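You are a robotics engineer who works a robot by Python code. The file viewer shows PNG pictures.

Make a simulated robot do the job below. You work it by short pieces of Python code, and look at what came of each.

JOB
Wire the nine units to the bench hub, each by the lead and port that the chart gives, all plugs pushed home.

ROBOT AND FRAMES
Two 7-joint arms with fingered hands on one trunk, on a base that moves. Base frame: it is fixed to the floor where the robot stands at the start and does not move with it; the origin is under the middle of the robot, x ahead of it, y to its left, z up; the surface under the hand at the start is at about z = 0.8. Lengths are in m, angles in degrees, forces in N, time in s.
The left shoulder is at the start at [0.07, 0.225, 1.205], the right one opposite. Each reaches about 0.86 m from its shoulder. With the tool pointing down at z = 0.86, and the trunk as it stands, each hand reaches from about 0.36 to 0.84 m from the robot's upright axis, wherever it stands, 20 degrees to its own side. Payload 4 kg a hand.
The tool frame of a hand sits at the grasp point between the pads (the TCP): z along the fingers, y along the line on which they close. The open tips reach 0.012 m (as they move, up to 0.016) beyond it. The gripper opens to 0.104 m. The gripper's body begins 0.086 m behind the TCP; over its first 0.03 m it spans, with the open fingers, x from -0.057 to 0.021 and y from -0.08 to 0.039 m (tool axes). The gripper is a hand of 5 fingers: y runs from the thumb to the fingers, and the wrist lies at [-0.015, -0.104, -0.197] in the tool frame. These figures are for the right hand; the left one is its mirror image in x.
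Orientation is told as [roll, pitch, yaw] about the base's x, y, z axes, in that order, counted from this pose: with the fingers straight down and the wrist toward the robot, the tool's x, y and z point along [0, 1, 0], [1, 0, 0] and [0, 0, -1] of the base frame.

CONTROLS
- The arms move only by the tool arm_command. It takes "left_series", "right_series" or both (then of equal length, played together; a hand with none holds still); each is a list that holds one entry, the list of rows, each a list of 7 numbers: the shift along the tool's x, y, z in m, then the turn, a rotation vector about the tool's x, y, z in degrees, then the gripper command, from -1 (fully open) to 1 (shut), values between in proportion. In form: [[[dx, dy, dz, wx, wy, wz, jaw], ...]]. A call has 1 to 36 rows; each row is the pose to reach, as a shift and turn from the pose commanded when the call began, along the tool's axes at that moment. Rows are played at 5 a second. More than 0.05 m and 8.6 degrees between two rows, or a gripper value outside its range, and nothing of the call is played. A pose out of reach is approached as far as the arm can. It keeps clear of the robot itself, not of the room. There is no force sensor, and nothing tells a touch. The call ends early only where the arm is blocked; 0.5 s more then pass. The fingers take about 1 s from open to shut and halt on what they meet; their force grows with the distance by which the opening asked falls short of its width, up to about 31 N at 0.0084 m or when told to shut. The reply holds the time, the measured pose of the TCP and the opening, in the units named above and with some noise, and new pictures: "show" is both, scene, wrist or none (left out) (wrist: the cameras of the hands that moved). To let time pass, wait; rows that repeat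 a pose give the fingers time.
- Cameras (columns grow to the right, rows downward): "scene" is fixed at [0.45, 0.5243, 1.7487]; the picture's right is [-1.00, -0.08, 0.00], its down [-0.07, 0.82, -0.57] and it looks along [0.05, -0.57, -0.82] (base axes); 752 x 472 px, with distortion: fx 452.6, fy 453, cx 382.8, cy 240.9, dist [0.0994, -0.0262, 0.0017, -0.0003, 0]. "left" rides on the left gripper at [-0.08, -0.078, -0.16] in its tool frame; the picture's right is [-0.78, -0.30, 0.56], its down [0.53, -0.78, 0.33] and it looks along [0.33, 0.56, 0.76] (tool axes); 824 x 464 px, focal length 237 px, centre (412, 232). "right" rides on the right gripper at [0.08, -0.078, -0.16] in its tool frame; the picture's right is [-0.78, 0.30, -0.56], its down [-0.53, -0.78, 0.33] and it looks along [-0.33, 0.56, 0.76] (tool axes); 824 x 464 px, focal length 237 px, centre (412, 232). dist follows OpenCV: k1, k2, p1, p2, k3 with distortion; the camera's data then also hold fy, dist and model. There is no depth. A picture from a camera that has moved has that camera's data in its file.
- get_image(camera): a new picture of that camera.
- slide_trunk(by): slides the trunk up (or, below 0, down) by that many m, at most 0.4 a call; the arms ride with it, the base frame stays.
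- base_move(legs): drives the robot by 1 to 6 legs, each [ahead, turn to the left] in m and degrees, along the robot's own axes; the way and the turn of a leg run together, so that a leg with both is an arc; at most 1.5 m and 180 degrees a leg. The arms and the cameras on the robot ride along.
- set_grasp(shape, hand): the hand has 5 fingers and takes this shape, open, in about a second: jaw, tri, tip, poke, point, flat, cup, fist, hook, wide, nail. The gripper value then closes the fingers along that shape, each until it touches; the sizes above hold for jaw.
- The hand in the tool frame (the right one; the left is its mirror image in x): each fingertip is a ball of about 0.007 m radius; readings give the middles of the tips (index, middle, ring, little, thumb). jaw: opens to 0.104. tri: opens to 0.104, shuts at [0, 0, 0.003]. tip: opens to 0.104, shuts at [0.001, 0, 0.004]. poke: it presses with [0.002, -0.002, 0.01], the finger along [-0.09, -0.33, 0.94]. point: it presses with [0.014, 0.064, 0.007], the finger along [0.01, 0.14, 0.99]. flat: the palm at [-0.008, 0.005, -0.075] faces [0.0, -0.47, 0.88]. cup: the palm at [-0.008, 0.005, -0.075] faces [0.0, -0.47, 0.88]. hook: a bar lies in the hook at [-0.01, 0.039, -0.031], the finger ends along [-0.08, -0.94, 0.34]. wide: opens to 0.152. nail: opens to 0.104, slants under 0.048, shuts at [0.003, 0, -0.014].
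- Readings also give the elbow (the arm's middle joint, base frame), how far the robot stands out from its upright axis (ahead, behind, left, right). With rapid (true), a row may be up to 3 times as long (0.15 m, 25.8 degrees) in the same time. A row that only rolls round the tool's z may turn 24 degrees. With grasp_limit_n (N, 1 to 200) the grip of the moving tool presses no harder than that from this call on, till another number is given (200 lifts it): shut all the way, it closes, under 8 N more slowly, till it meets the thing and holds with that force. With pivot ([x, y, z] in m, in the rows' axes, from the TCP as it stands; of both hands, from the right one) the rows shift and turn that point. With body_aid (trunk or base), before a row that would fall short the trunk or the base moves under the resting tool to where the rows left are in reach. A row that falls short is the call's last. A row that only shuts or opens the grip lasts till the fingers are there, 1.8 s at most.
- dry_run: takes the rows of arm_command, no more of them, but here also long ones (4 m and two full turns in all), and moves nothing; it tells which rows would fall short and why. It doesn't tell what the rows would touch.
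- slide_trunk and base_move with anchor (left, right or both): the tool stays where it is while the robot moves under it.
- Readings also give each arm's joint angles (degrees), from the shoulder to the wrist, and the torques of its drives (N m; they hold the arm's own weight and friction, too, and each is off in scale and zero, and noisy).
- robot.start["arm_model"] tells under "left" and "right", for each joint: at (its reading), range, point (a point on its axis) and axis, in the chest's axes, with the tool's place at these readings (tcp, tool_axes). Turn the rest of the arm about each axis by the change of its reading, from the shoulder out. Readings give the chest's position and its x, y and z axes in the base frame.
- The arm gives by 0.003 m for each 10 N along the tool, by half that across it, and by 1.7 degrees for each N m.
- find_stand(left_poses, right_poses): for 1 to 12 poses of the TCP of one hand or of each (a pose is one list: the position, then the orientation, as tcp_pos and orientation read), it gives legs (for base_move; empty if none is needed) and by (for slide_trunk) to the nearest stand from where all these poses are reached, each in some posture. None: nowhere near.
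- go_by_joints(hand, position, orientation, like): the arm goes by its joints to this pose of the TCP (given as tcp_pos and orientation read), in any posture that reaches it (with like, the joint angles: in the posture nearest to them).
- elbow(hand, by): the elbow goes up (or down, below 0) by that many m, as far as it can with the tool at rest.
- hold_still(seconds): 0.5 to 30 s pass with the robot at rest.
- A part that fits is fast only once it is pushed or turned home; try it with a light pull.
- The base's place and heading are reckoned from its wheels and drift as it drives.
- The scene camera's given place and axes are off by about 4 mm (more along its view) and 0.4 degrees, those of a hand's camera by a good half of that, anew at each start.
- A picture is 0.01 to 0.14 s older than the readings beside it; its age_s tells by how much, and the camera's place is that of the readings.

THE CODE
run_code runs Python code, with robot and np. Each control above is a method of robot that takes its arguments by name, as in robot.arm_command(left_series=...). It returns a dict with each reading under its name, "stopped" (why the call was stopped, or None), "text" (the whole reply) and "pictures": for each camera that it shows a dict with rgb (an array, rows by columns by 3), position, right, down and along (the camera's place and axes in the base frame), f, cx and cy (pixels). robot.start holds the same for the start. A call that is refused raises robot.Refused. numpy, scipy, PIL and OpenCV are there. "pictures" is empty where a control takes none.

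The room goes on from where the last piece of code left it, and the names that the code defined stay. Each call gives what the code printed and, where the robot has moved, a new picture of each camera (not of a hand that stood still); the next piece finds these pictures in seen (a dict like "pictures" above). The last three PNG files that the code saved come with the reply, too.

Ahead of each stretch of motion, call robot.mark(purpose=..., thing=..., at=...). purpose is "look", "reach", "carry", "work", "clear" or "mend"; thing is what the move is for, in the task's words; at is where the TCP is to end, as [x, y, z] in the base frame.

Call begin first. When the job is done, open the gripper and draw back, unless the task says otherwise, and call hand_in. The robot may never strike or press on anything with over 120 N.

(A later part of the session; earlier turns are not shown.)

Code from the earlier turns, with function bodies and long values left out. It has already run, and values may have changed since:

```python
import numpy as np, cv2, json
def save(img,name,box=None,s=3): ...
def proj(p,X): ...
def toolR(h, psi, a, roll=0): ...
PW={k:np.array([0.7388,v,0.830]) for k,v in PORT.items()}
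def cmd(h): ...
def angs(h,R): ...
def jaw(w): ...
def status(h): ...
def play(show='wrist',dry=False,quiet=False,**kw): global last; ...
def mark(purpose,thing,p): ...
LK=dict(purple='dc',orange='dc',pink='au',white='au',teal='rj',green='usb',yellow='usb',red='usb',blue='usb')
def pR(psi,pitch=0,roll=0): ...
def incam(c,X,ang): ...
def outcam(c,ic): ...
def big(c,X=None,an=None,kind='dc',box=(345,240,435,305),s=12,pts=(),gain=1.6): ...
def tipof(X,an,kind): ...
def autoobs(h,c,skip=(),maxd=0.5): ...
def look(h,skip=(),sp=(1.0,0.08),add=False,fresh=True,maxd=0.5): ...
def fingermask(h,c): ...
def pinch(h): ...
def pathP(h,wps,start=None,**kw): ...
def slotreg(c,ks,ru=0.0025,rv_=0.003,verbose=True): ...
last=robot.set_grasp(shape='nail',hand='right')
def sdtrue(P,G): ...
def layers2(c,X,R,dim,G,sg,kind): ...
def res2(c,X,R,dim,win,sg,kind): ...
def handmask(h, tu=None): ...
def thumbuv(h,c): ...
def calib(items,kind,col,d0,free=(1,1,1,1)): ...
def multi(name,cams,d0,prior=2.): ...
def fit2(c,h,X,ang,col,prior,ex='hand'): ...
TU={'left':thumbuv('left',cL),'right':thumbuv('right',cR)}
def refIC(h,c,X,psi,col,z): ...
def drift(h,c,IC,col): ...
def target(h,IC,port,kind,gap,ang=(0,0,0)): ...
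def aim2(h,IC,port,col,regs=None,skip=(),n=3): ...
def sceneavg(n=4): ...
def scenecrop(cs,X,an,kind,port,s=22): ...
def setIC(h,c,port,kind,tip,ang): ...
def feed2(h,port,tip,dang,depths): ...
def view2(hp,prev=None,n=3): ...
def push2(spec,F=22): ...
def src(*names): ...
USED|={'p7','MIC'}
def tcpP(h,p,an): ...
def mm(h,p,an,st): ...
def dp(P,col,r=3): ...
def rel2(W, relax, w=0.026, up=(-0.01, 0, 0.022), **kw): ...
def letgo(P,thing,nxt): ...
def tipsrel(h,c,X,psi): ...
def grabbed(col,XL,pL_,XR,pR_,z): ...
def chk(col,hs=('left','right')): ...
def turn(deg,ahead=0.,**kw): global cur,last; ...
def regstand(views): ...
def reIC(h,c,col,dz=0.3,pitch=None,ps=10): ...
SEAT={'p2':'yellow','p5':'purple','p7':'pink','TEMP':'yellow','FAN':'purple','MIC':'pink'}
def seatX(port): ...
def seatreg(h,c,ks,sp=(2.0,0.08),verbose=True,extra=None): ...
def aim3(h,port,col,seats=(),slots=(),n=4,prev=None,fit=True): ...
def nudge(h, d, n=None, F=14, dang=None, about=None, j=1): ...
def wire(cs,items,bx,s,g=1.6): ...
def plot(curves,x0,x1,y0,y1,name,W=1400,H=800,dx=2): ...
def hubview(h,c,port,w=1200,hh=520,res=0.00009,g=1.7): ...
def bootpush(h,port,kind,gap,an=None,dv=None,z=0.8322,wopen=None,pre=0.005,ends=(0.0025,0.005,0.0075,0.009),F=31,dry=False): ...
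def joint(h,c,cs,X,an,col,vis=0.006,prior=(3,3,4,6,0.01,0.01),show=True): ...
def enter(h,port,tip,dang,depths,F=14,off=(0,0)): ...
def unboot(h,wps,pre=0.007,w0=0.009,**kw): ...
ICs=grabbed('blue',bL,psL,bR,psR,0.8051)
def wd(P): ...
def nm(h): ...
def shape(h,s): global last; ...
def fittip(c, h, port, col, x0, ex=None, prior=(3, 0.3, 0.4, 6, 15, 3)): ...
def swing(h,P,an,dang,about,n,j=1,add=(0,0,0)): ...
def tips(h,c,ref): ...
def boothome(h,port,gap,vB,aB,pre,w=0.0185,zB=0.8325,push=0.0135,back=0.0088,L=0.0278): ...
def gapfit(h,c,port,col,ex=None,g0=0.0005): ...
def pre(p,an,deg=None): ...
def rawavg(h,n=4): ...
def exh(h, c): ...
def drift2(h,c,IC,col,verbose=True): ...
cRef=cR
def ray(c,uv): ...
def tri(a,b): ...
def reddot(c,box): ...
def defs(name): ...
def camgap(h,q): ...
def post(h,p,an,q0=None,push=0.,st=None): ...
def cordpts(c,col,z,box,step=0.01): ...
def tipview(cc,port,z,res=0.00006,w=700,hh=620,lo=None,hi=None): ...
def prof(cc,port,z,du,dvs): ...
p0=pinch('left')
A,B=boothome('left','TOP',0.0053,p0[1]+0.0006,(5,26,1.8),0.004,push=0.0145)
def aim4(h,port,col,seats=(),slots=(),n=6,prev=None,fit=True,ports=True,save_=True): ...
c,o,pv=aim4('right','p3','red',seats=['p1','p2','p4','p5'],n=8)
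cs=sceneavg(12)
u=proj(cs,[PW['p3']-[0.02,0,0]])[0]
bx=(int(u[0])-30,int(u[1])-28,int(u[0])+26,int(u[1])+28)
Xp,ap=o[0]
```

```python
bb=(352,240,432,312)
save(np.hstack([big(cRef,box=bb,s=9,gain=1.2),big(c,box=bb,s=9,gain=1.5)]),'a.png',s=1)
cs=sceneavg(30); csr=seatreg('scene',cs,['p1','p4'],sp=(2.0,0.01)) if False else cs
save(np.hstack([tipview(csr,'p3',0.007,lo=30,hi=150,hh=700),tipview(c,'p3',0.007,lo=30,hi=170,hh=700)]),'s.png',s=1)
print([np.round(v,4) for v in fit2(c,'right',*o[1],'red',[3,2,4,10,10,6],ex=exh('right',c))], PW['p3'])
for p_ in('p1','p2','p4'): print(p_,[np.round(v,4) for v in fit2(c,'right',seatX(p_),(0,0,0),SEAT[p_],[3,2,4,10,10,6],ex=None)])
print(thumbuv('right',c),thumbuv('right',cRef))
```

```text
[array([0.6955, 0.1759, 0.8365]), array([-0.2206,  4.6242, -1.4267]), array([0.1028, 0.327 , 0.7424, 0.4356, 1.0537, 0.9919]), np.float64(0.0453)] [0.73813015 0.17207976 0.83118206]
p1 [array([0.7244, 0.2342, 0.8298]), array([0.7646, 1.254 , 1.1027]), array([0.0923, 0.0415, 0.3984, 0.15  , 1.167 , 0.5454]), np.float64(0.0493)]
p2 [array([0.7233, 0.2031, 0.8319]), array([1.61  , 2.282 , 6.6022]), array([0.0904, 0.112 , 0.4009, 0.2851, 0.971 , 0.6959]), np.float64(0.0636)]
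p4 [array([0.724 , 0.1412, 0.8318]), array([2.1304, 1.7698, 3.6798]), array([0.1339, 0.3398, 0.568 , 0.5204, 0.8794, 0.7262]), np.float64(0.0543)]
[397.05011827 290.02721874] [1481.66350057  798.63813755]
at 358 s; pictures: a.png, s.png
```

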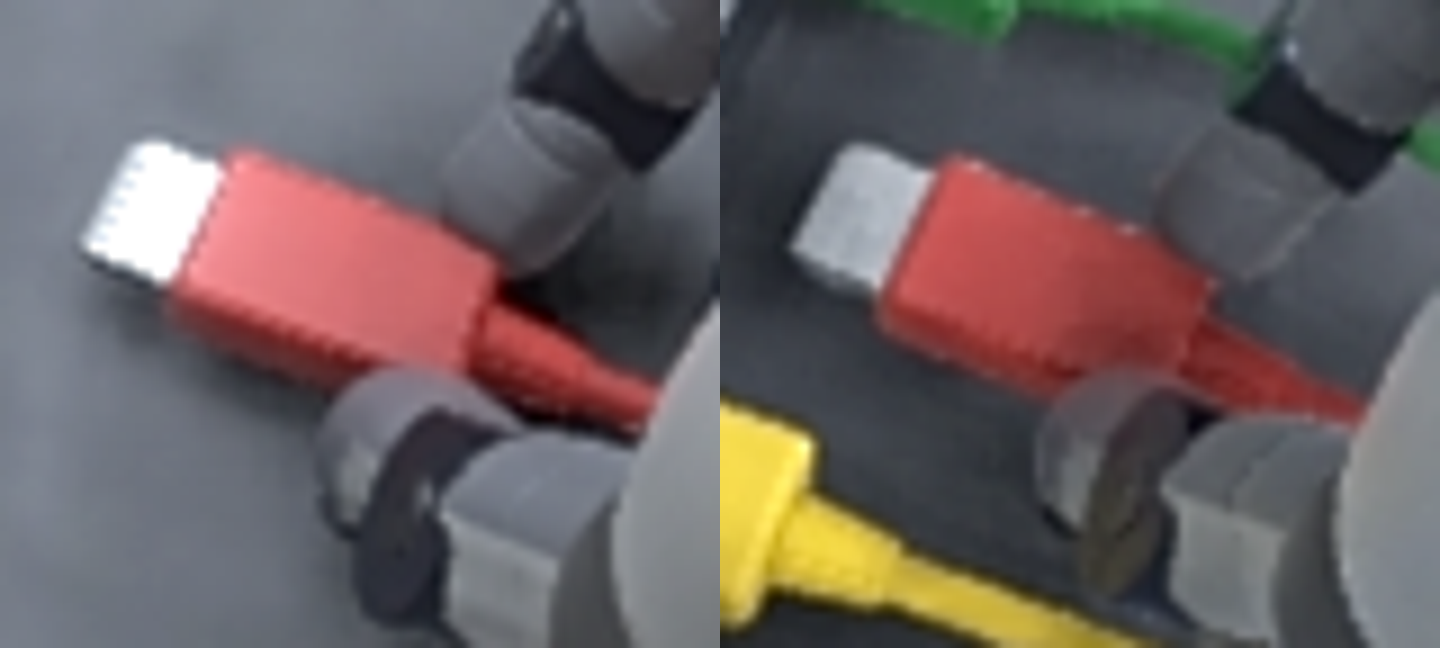

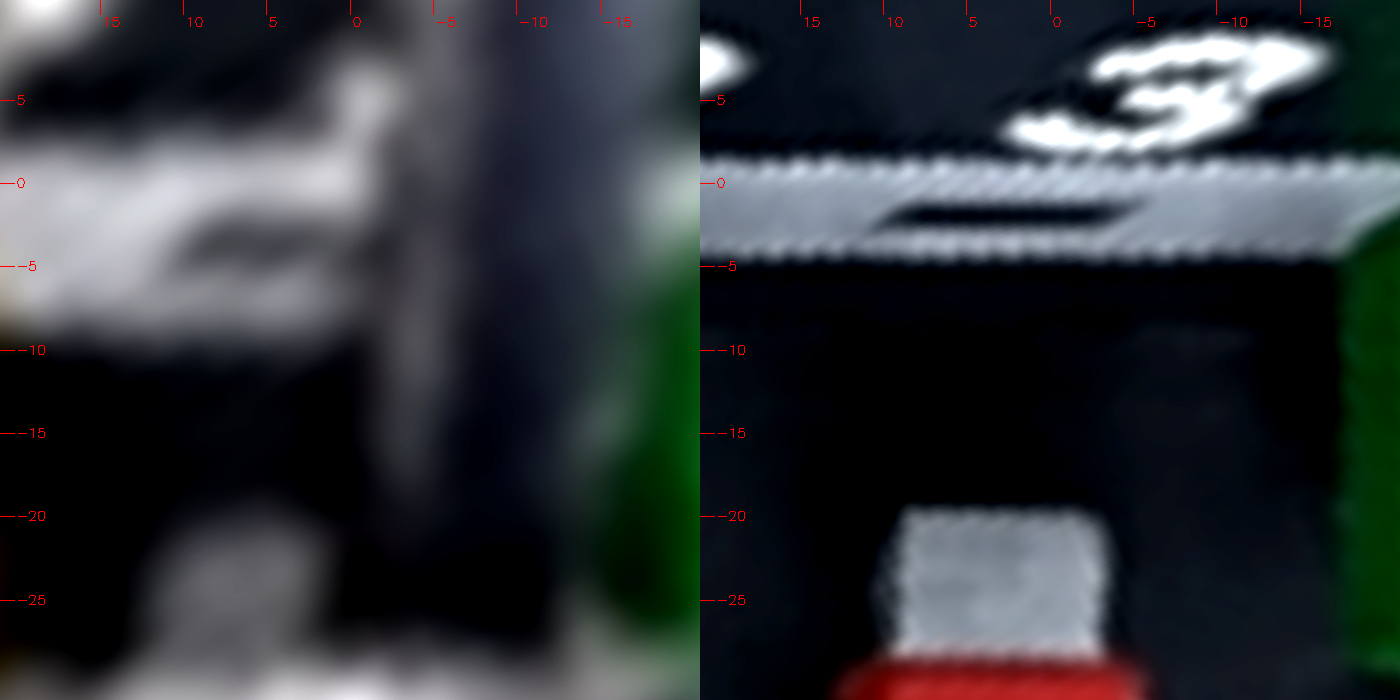

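```python
aN=np.array([-0.9,2.0,0]); Ttip=PW['p3']+np.array([-19.6,2.6,4.0])*1e-3; XN=Ttip-pR(*aN)[:,0]*(0.0135+0.0095); ICs['right']=incam(c,XN,aN)
oo=drift2('right',c,ICs['right'],'red')
p0,R0=cmd('right'); S=[]
for t,tl in((0.12,0.2),(0.35,0.55),(0.6,0.85),(0.85,1.0),(1.0,1.0)):
    D=pR(-0.6*tl,-2*tl,0); S.append((Ttip+np.array([14.6*t,-2.6*tl,-3.8*tl])*1e-3+D@(p0-Ttip),D@R0,1))
A,SL=unboot('left',[((0.655,0.553,0.878),(6,26,2),jaw(0.02))],pre=0.010,vp=0.02)
d=play(left=A+SL,right=S,dry=True); print(len(SL))
mark('clear','red lead',SL[-1][0]); play(left=A,grasp_limit_n=12,show='none',quiet=True)
mark('carry','red lead, hub port 3',S[-1][0]); play(left=SL,right=S,grasp_limit_n=11,quiet=True); TQ0=last
c,o,pv=aim4('right','p3','red',seats=['p1','p2','p4','p5'],n=8,prev=pv); slotreg(c,['p3'])
cl=rawavg('left',6); cl=seatreg('left',cl,['SIDE'],verbose=False); gapfit('left',cl,'TOP','red'); gapfit('left',cl,'SIDE','blue')
cs=sceneavg(30); save(np.hstack([tipview(cs,'p3',0.0025,lo=30,hi=150,hh=620),tipview(c,'p3',0.0025,lo=30,hi=170,hh=620)]),'s.png',s=1)
```

```text
shift [ 0.1 -0.1  0. ] turn [-0.1  0.  -0. ] [0.3 0.  0. ] 0.046
   shift [0.2 0.  0.1] turn [ 0.7  2.4 -0. ] [0.4 1.  0. ] 0.045
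   shift [0.2 0.  0.1] turn [ 0.7  2.5 -0.6] [0.4 1.  1.1] 0.045
8 rows: every row is in reach
left fingertips at the last pose, as now bent (base frame): [[0.8, 0.322, 0.877], [0.767, 0.319, 0.914], [0.749, 0.32, 0.911], [0.736, 0.322, 0.911], [0.791, 0.308, 0.877]]
right fingertips at the last pose, as now bent (base frame): [[0.715, -0.072, 0.833], [0.688, -0.047, 0.887], [0.671, -0.041, 0.887], [0.661, -0.035, 0.887], [0.723, -0.048, 0.835]]
6
right pred tip [-4.1 -0.2 -1.8] [-1.5 -0.3 -0. ] ['p3', 'p6', 'p8', 'p9']
right tips [[-38.7, -12.8, 0.9], [-37.4, 13.1, 3.7]] true-cmd [ 0.3 -0.6  0.6] open 0.0105 force [0. 0. 0.]
   shift [ 0.1 -0.1  0. ] turn [-0.7  0.   0. ] [0.3 0.  0. ] 0.059
   shift [ 0.2 -0.   0. ] turn [0.2 2.6 0. ] [0.4 1.1 0. ] 0.059
   shift [ 0.2 -0.   0.1] turn [0.2 2.3 5.3] [0.4 0.9 0.8] 0.056
   tip [-4.  -0.6 -1.8] [-2.1 -0.3 -0. ]
   tip [-3.9 -0.2 -0.8] [-1.2  2.3 -0. ]
slots {'p3': (np.float64(0.1), np.float64(-0.4), 27)} -> [ 0.1 -0.4  0. ]
   TOP gap 0.72 v -0.5 yaw 0.3 0.039
   SIDE gap 0.29 v 0.0 yaw -0.1 0.046
at 362 s; pictures: scene, right, left, a.png, s.png
```

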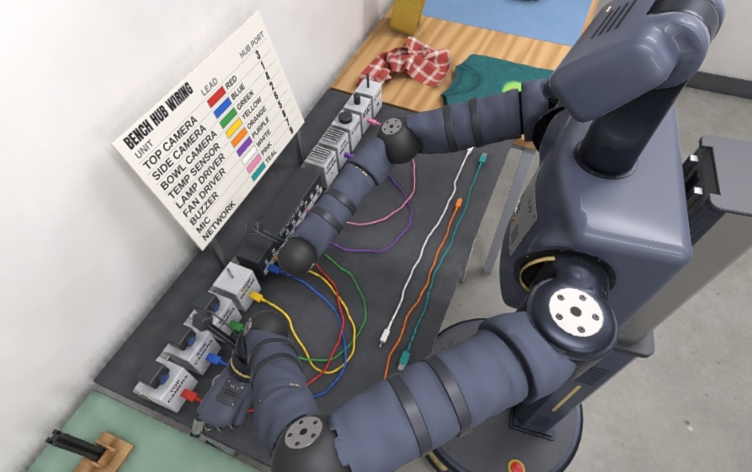

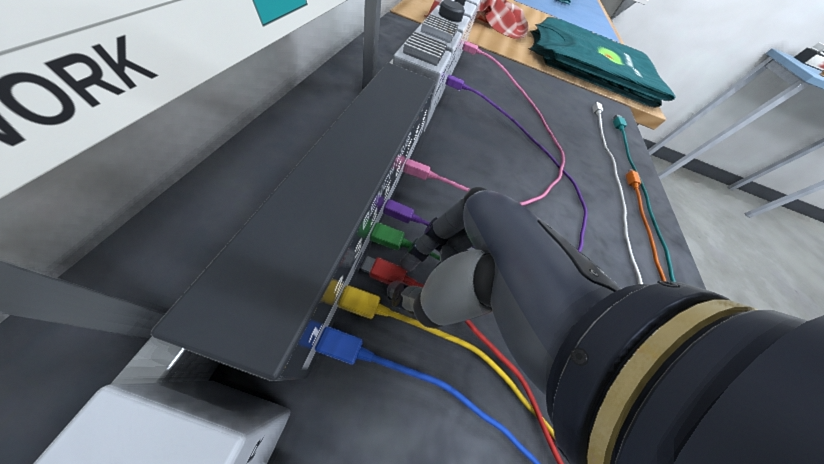

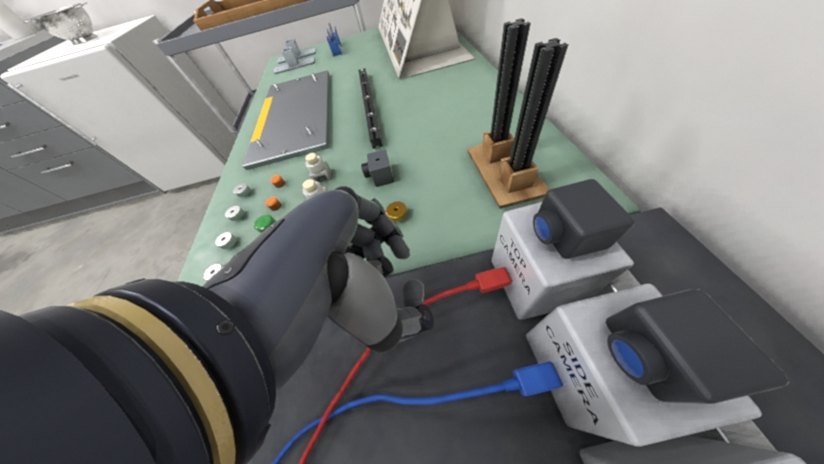

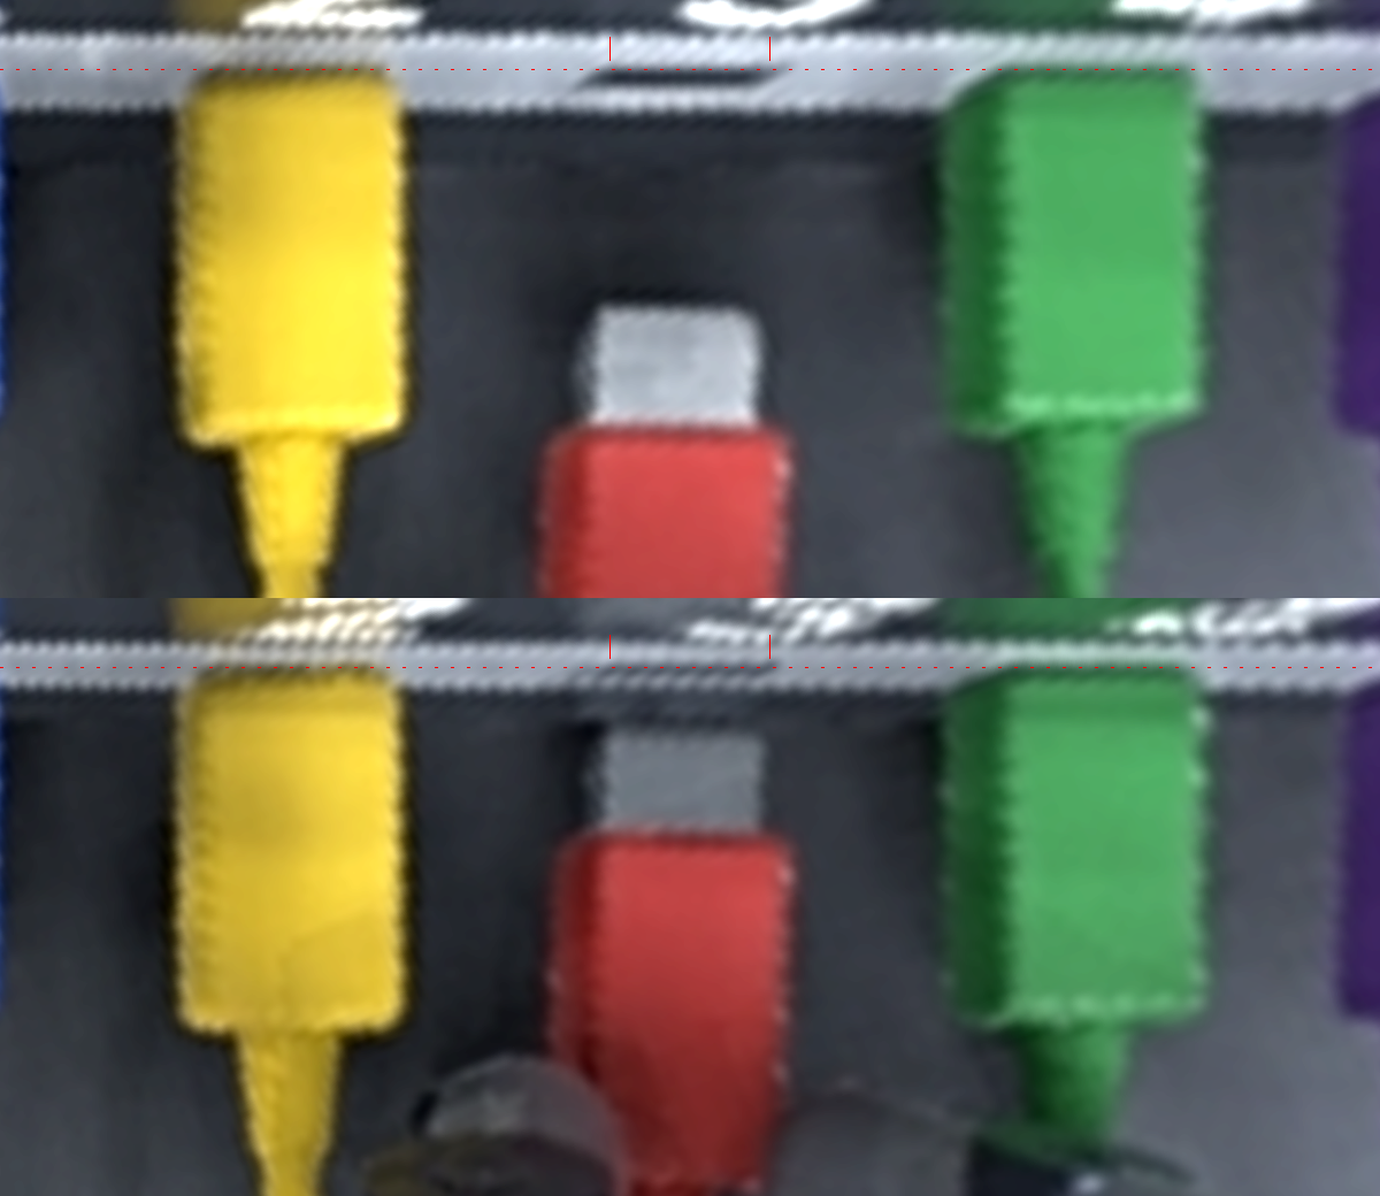

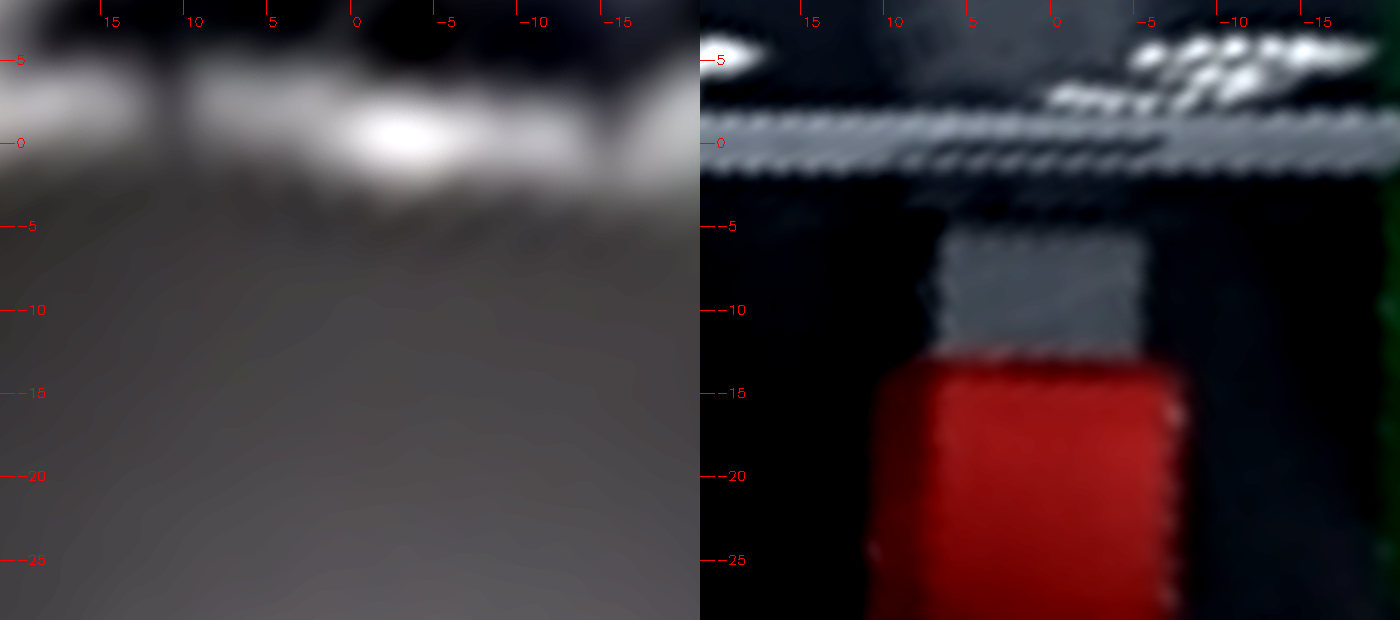

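```python
mark('work','red lead, hub port 3',cmd('right')[0]+[0.014,0,0.002])
enter('right','p3',(-4.0,-0.3,-1.8),(0.3,0,0),(-3.0,-2.2,-1.6),off=(-0.3,0.2),F=12)
c,o,pv=aim4('right','p3','red',seats=['p1','p2','p4','p5'],n=8,prev=pv); status('right')
```

```text
right pred tip [-0.9 -1.2 -0.3] [-1.  -0.3  0.1] ['p3', 'p6', 'p8']
right tips [[-34.8, -13.0, 3.2], [-33.8, 12.0, 5.1]] true-cmd [ 1.1 -1.6  0.2] open 0.0105 force [-0.2 -0.1  0.3]
   shift [ 0.2 -0.  -0. ] turn [-0.2  0.   0. ] [0.3 0.  0. ] 0.061
   shift [ 0.3 -0.  -0. ] turn [0.9 3.6 0. ] [0.4 1.1 0. ] 0.059
   shift [0.3 0.  0.1] turn [0.8 3.2 5.2] [0.4 0.9 0.8] 0.056
   tip [-0.7 -1.3 -0.3] [-1.2 -0.3  0.1]
   tip [-0.6 -0.8  1.1] [-0.1  3.3  0.1]
right t 362.7 stop None pos [0.699  0.1711 0.8395] ang [-0.  23.1  0.5] err mm [-0.2 -0.3  2. ] deg [-0.  -0.1  0.1] open 0.0105
   q [73.0, -7.3, -100.7, 57.4, -128.2, 105.8, -6.7] tq [16.66, -2.21, 7.48, 1.09, -0.66, 0.42, -0.06] idx [ 1.5 10.7  4.1] thumb [  3.  -14.4   3. ] chest z 1.2028
at 363 s; pictures: scene, a.png
```

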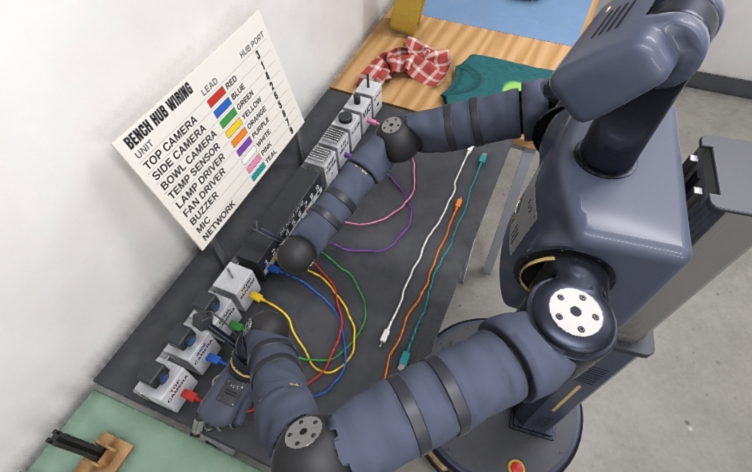

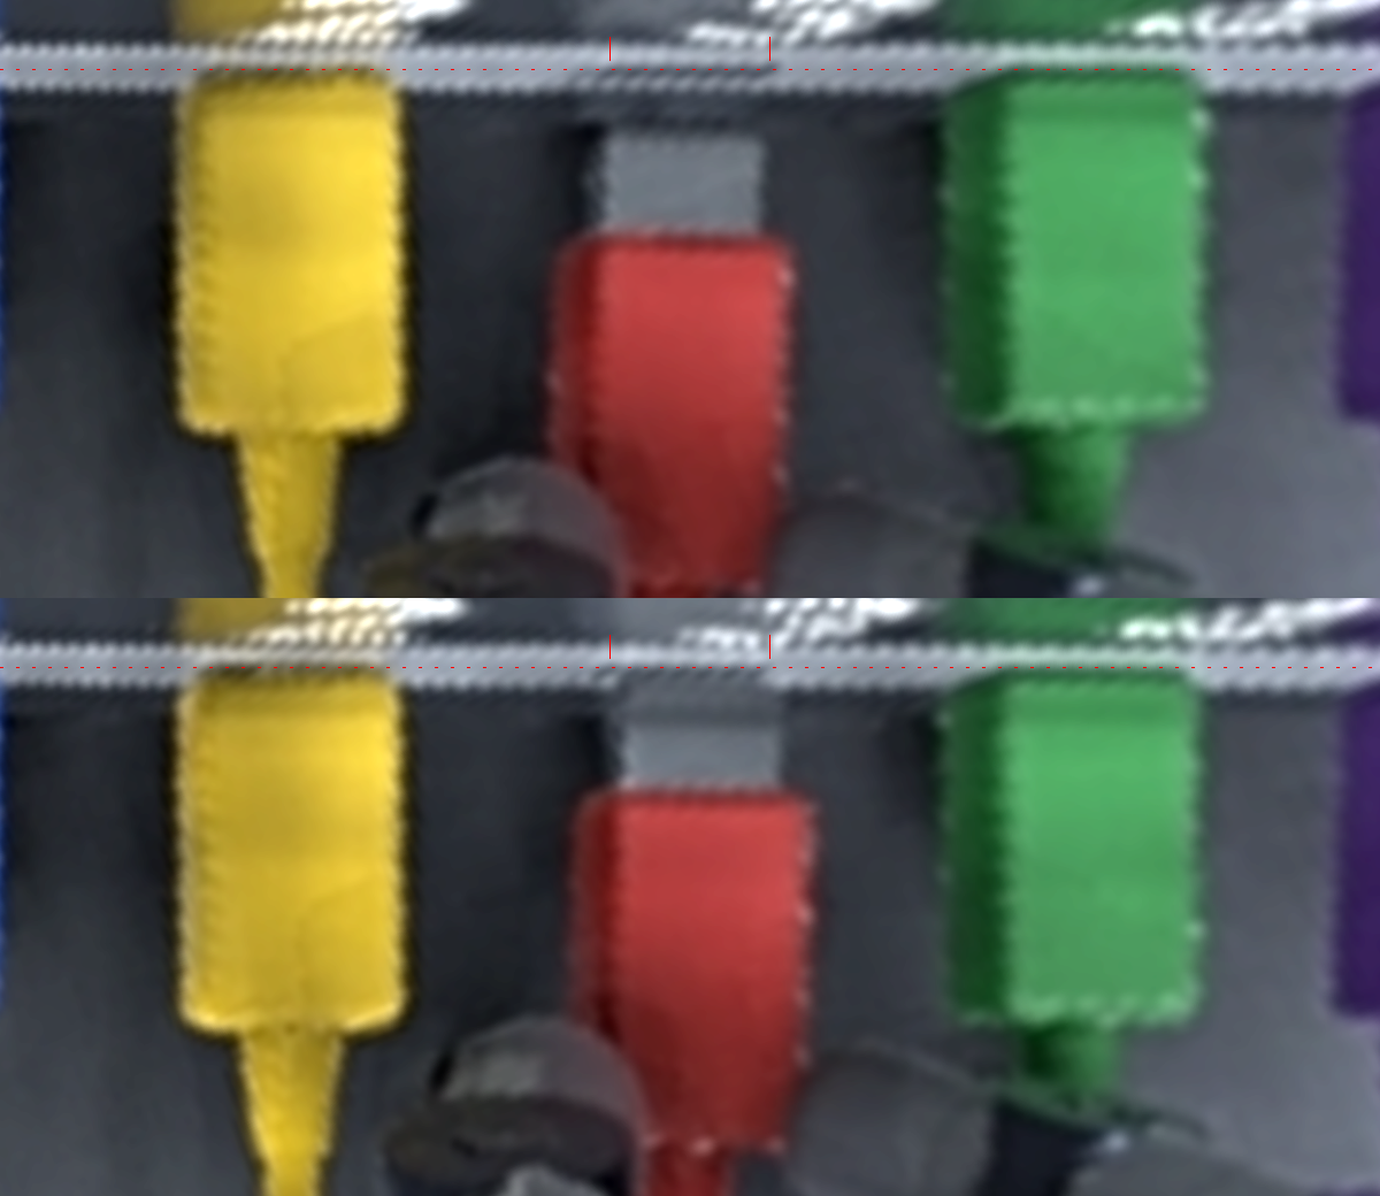

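```python
enter('right','p3',(-0.7,-0.9,-0.2),(-0.2,0,0),(-0.6,0.8,2.6,4.4,5.6),off=(0.0,0.0),F=15)
c,o,pv=aim4('right','p3','red',seats=['p1','p2','p4','p5'],n=8,prev=pv,ports=False); status('right')
```

```text
right pred tip [ 2.1  0.3 -0.3] [-1.5 -0.4 -0. ] []
right tips [[-31.8, -11.3, 3.4], [-32.6, 13.4, 5.1]] true-cmd [-2.1 -0.9  0.1] open 0.0098 force [-3.9 -0.6 -0.7]
   shift [-0.8 -0.   0. ] turn [0.6 0.  0. ] [0.3 0.  0. ] 0.061
   shift [-0.6  0.1  0.1] turn [3.  8.2 0. ] [0.4 1.  0. ] 0.056
   shift [-0.7  0.1  0.1] turn [2.9 7.8 2.8] [0.4 1.  1. ] 0.056
   tip [ 1.4  0.5 -0.3] [-0.9 -0.4 -0. ]
   tip [1.3 1.6 3.1] [ 1.6  7.7 -0. ]
right t 364.2 stop None pos [0.7034 0.1717 0.8395] ang [-0.4 22.9  0.6] err mm [-2.1 -0.7  1.8] deg [ 0.1  0.1 -0.1] open 0.0098
   q [73.0, -8.3, -100.7, 55.1, -128.0, 105.4, -7.5] tq [17.85, -1.83, 6.94, 0.8, -1.73, 0.19, 0.06] idx [ 1.5 10.7  4.1] thumb [  1.2 -14.    2.4] chest z 1.2019
at 364 s; pictures: scene, right, a.png
```

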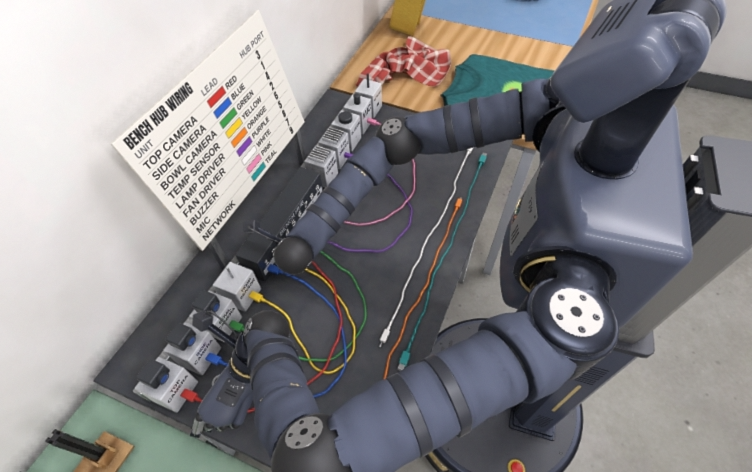

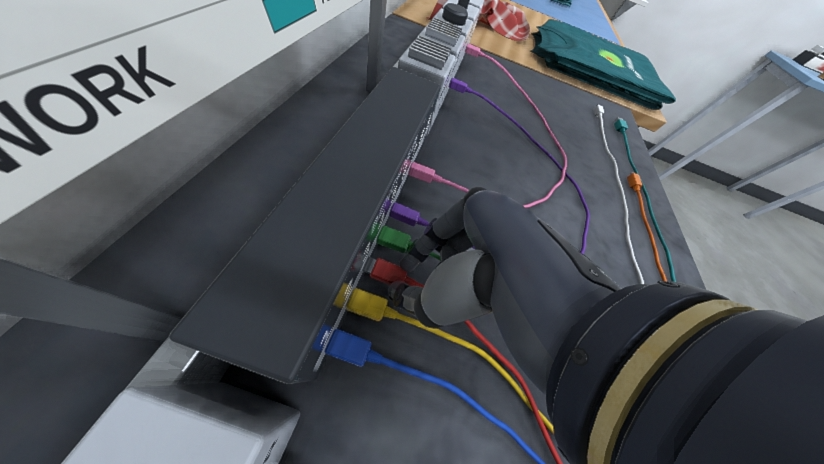

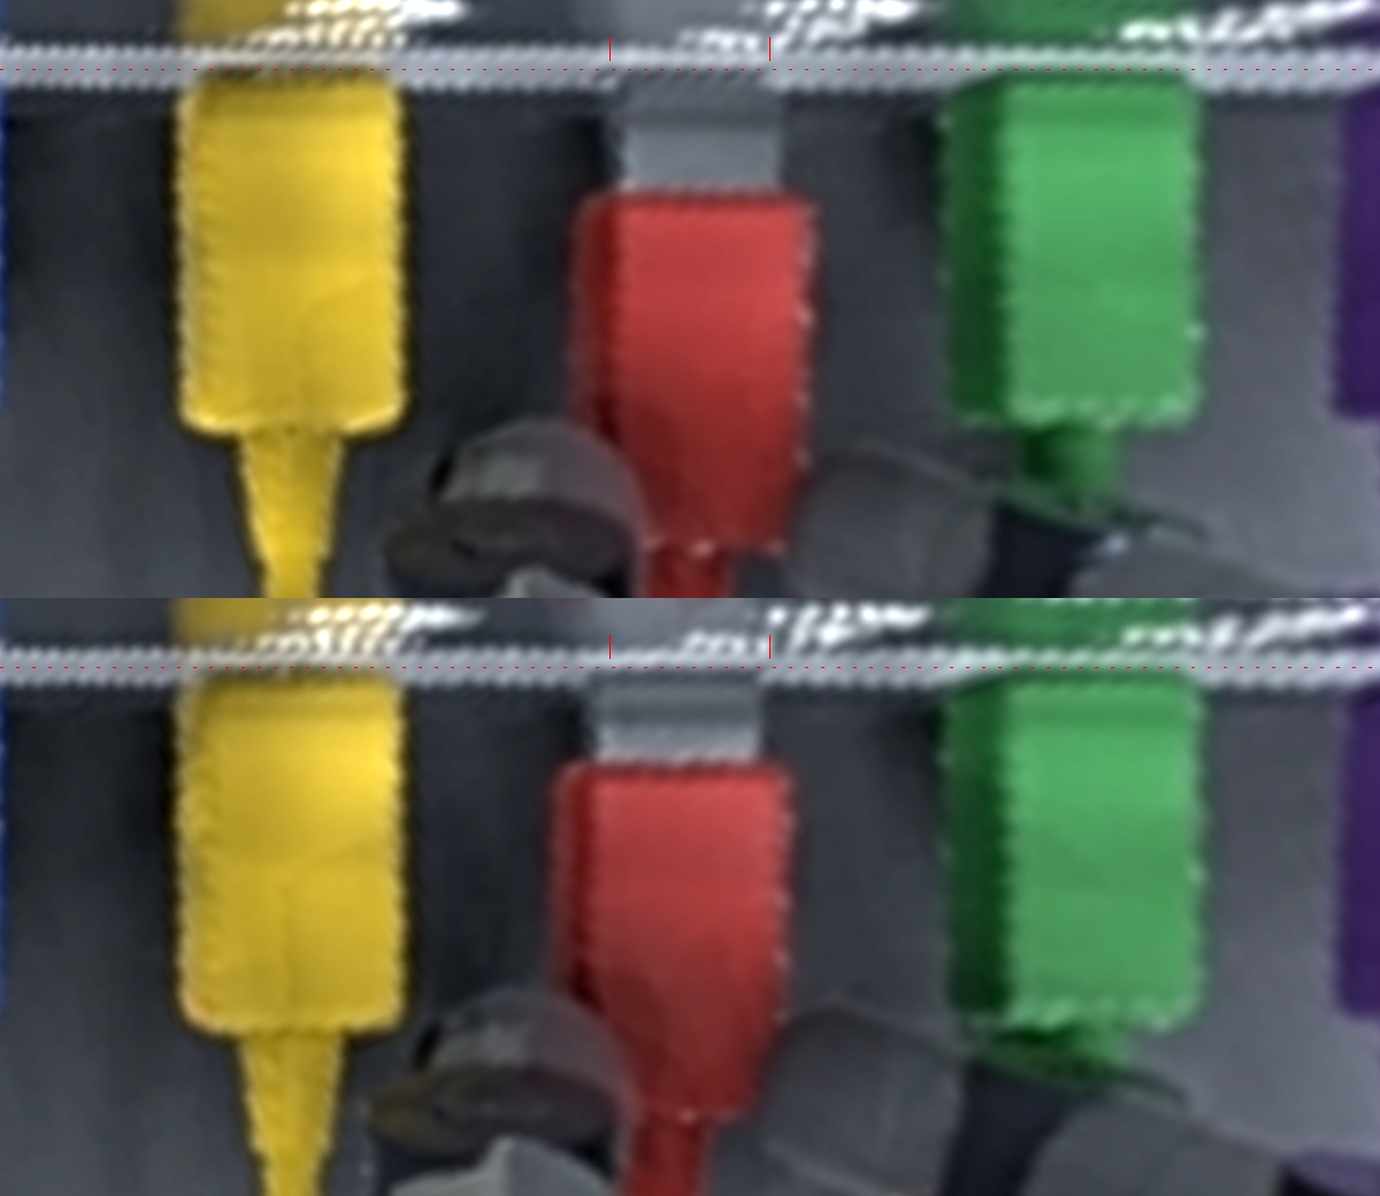

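```python
nudge('right',(4.5,-1.1,0.0),n=4,F=17)
c,o,pv=aim4('right','p3','red',seats=['p1','p2','p4','p5'],n=8,prev=pv,ports=False); status('right')
```

```text
right pred tip [ 8.6 -1.   1.2] [-1.5 -0.3  0. ] []
right tips [[-24.4, -5.9, 4.6], [-29.5, 1.3, 4.9]] true-cmd [-0.2 -1.   1.5] open 0.0 force [-0.3  0.4  0.3]
   shift [-4.9  5.5  0. ] turn [-8.6 -0.   0. ] [0.4 0.  0. ] 0.188
   shift [-5.   6.8  3.4] turn [ 0.6 22.8  0. ] [0.6 1.4 0. ] 0.167
   shift [-5.8  7.7  5. ] turn [ 1.5 28.4 14.9] [0.6 0.9 0.9] 0.147
   tip [3.4 1.2 1.2] [-10.2  -0.3   0. ]
   tip [ 2.   6.2 13.5] [-0.9 22.5  0. ]
right t 365.5 stop None pos [0.7095 0.1714 0.8411] ang [-0.5 23.1  0.6] err mm [-0.6  0.1  3.4] deg [ 0.1 -0.1 -0.2] open 0.0
   q [73.3, -8.4, -100.7, 54.0, -128.1, 104.7, -8.4] tq [16.49, -2.03, 6.92, 1.18, -0.75, 0.51, -0.02] idx [2.3 4.  4.6] thumb [-2.4 -3.1  2.4] chest z 1.2031
at 365 s; pictures: scene, right, a.png
```

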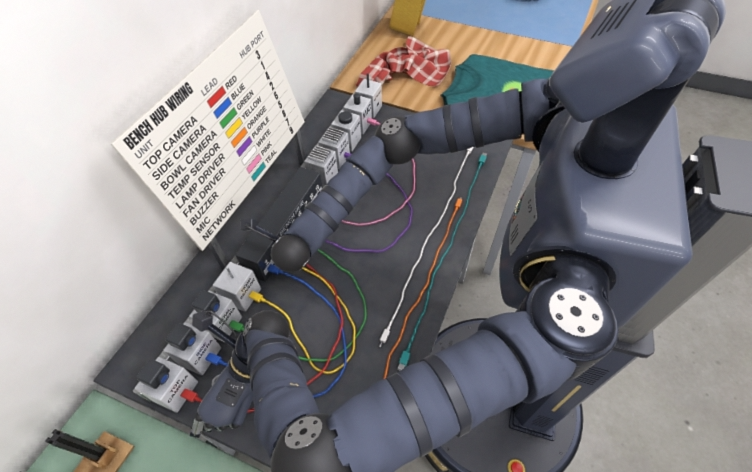

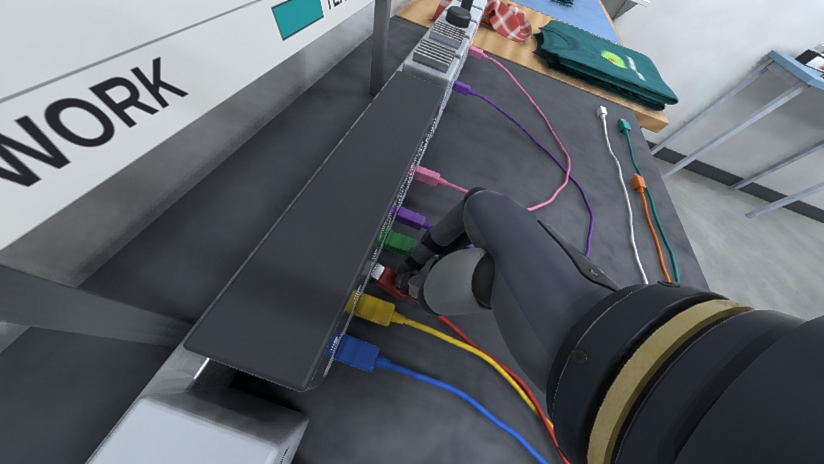

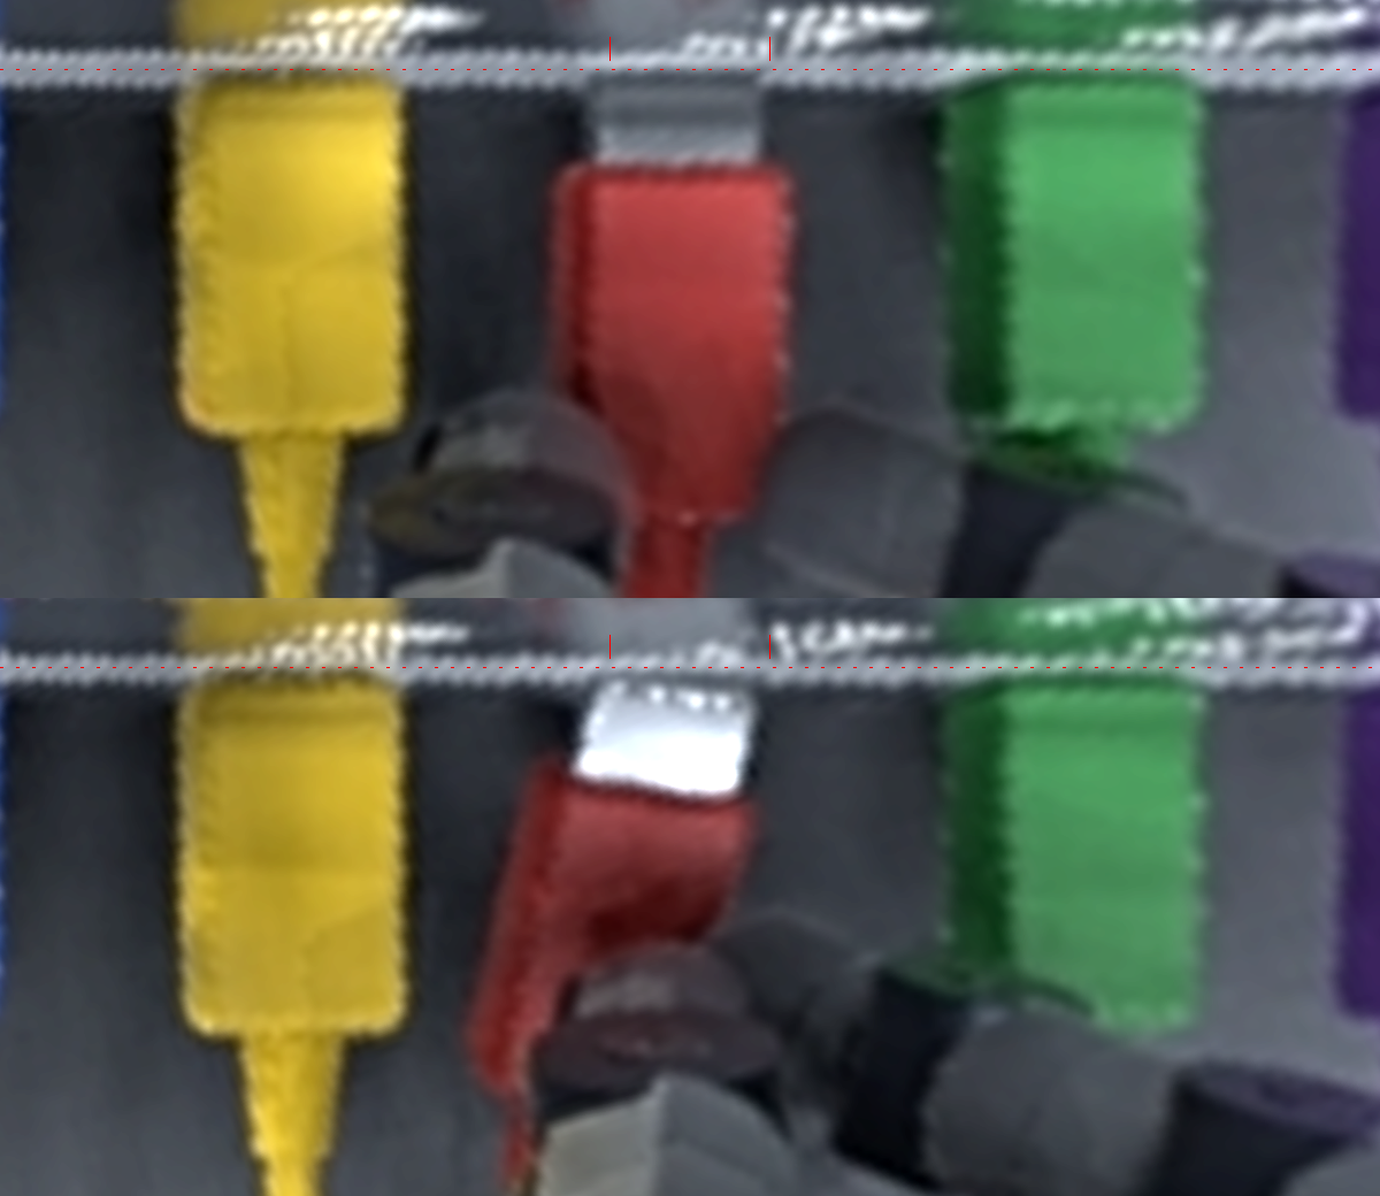

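```python
exT=fingermask('right',c)
Xb,ab=fittip(c,'right','p3','red',(1.0,0,0,0,20,0),ex=exT); print(np.round((Xb-PW['p3'])*1e3,1))
for a_ in((-1,42,2),(-1,38,2),(-1,34,2),(2,38,2)):
    print(a_,post('right',PW['p3']+[-0.040,0,-0.016],a_),post('right',PW['p3']+[-0.052,0,0.004],a_)[2:4])
for a_ in((-1,20,2),(-1,16,2)): print(a_,post('right',PW['p3']+[-0.043,0,0],a_))
save(big(c,Xb,ab,'usb',box=(350,240,450,330),s=10,gain=1.6),'a.png',s=1)
```

```text
tip fit [-0.   0.7  0.2 -8.7 14.1 21. ] [0.1 0.1 0.3 0.3 0.9 0.9] rms 0.15
[-22.1   4.   -5.5]
(-1, 42, 2) ([69, -8, -109, 62, -140, 105, 13], np.float64(0.0), 'marg', 10.5, 'camgap', 0.102, 'elbow z', np.float64(1.081)) ('marg', 6.7)
(-1, 38, 2) ([69, -8, -107, 61, -137, 104, 9], np.float64(0.0), 'marg', 10.8, 'camgap', 0.104, 'elbow z', np.float64(1.084)) ('marg', 7.1)
(-1, 34, 2) ([70, -8, -105, 60, -135, 104, 6], np.float64(0.0003), 'marg', 11.1, 'camgap', 0.105, 'elbow z', np.float64(1.087)) ('marg', 7.4)
(2, 38, 2) ([70, -6, -108, 64, -138, 103, 9], np.float64(0.0), 'marg', 11.8, 'camgap', 0.104, 'elbow z', np.float64(1.085)) ('marg', 8.1)
(-1, 20, 2) ([72, -7, -99, 56, -126, 106, -8], np.float64(0.0), 'marg', 9.4, 'camgap', 0.105, 'elbow z', np.float64(1.102))
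(-1, 16, 2) ([73, -8, -98, 53, -124, 106, -12], np.float64(0.0), 'marg', 9.4, 'camgap', 0.105, 'elbow z', np.float64(1.104))
at 365 s; pictures: a.png
```

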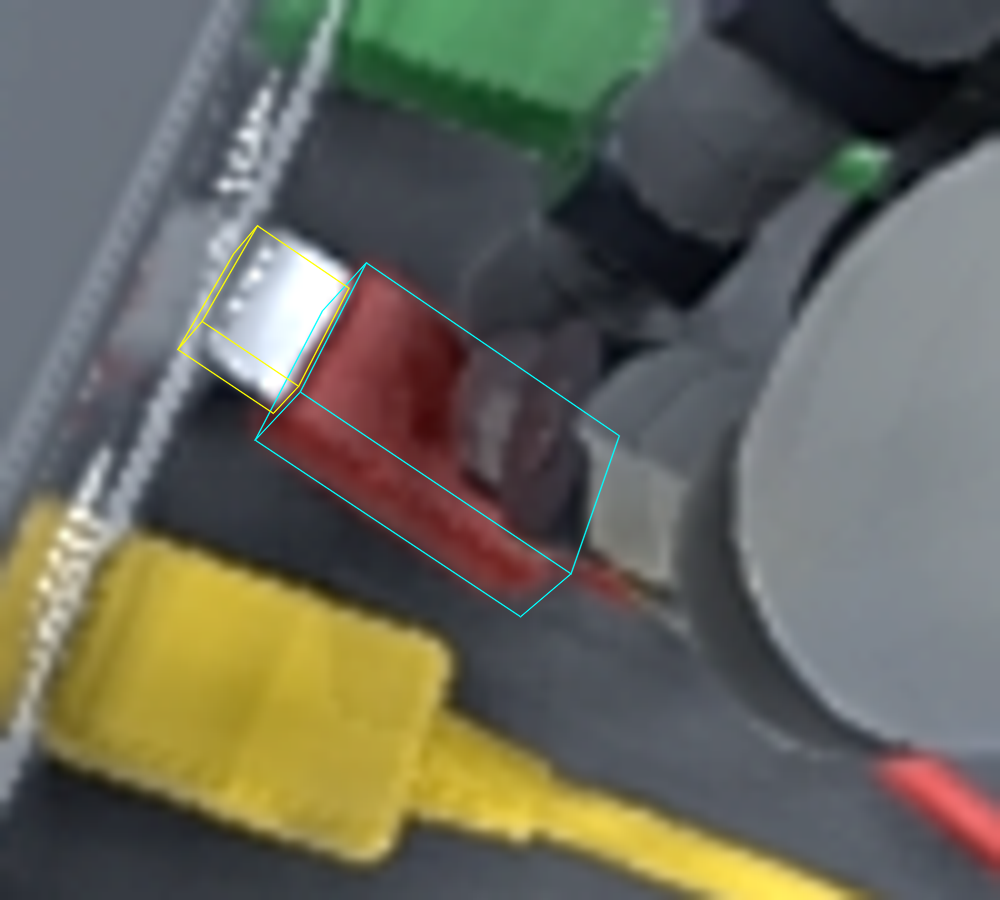

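```python
p0=pinch('right'); a0=np.array(angs('right',cmd('right')[1])); aG=(-1,38,2); zt=toolR('right',*aG)[:,2]
Gb=PW['p3']+[-0.042,0.001,-0.015]
S=pathP('right',[(p0+[-0.004,0,0.007],a0+[0,2,0],jaw(0.002)),(Gb-0.026*zt,aG,jaw(0.013))],vp=0.012,va=4)
d=play(right=S,dry=True)
mark('mend','red lead, hub port 3',tcpP('right',Gb,aG)); play(right=S,grasp_limit_n=12,quiet=True); TQ0=last; status('right')
def hubcam(h,seats,n=8,skip=()):
    c=rawavg(h,n); TU[h]=thumbuv(h,c); ex={k:v for k,v in autoobs(h,c,skip=skip).items() if k in PW}
    return seatreg(h,c,seats,sp=(1.5,0.06),verbose=False,extra=ex)
c=hubcam('right',['p1','p2','p4','p5'],skip=('p3',)); T_=tips('right',c,PW['p3']); exT=fingermask('right',c)
Xb,ab=fittip(c,'right','p3','red',(1.0,0,0,0,20,0),ex=exT,prior=(3,0.5,0.6,8,15,10)); print(np.round((Xb-PW['p3'])*1e3,1))
Xb2,ab2=fittip(c,'right','p3','red',(1.0,0,0,0,20,0),ex=exT); print(np.round((Xb2-PW['p3'])*1e3,1))
bb=(330,215,440,325); save(np.hstack([big(c,box=bb,s=7,gain=1.4),big(c,Xb,ab,'usb',box=bb,s=7,gain=1.4,pts=list(T_))]),'a.png',s=1)
cs=sceneavg(12); u=proj(cs,[PW['p3']-[0.02,0,0]])[0]; bx=(int(u[0])-30,int(u[1])-28,int(u[0])+26,int(u[1])+28)
save(np.hstack([big(cs,box=bx,s=11,gain=1.4),wire(cs,[(Xb,ab,'usb'),(seatX('p2'),(0,0,0),'usb'),(seatX('p4'),(0,0,0),'usb')],bx,11,g=1.4)]),'s.png',s=1)
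```

```text
6 rows: every row is in reach
right fingertips at the last pose, as now bent (base frame): [[0.7, -0.057, 0.838], [0.662, -0.037, 0.874], [0.646, -0.028, 0.871], [0.634, -0.023, 0.87], [0.698, -0.048, 0.837]]
right t 367.1 stop None pos [0.6771 0.1719 0.8399] ang [-0.7 38.1  2.1] err mm [ 0.8 -0.7  1.7] deg [ 0.1 -0.1  0.2] open 0.0137
   q [70.1, -5.5, -103.7, 69.6, -138.2, 110.1, 11.2] tq [14.85, -3.58, 7.94, 1.49, -0.62, 0.59, -0.01] idx [ 0.9 11.8  4. ] thumb [  0.  -13.4   3. ] chest z 1.2031
right tips [[-58.2, -12.7, 4.9], [-59.2, 12.5, 6.1]] true-cmd [ 0.5 -1.5  1. ] open 0.0137 force [0. 0. 0.]
tip fit [-1.8  2.1  5.4 -4.3 28.5 -1.6] [0.3 0.3 0.7 0.4 1.  0.8] rms 0.041
[-22.    3.6  -5.5]
tip fit [-1.4  1.7  4.3 -4.5 27.7 -1.2] [0.2 0.2 0.6 0.4 1.  0.8] rms 0.042
[-21.7   3.3  -6.4]
at 367 s; pictures: scene, right, a.png, s.png
```

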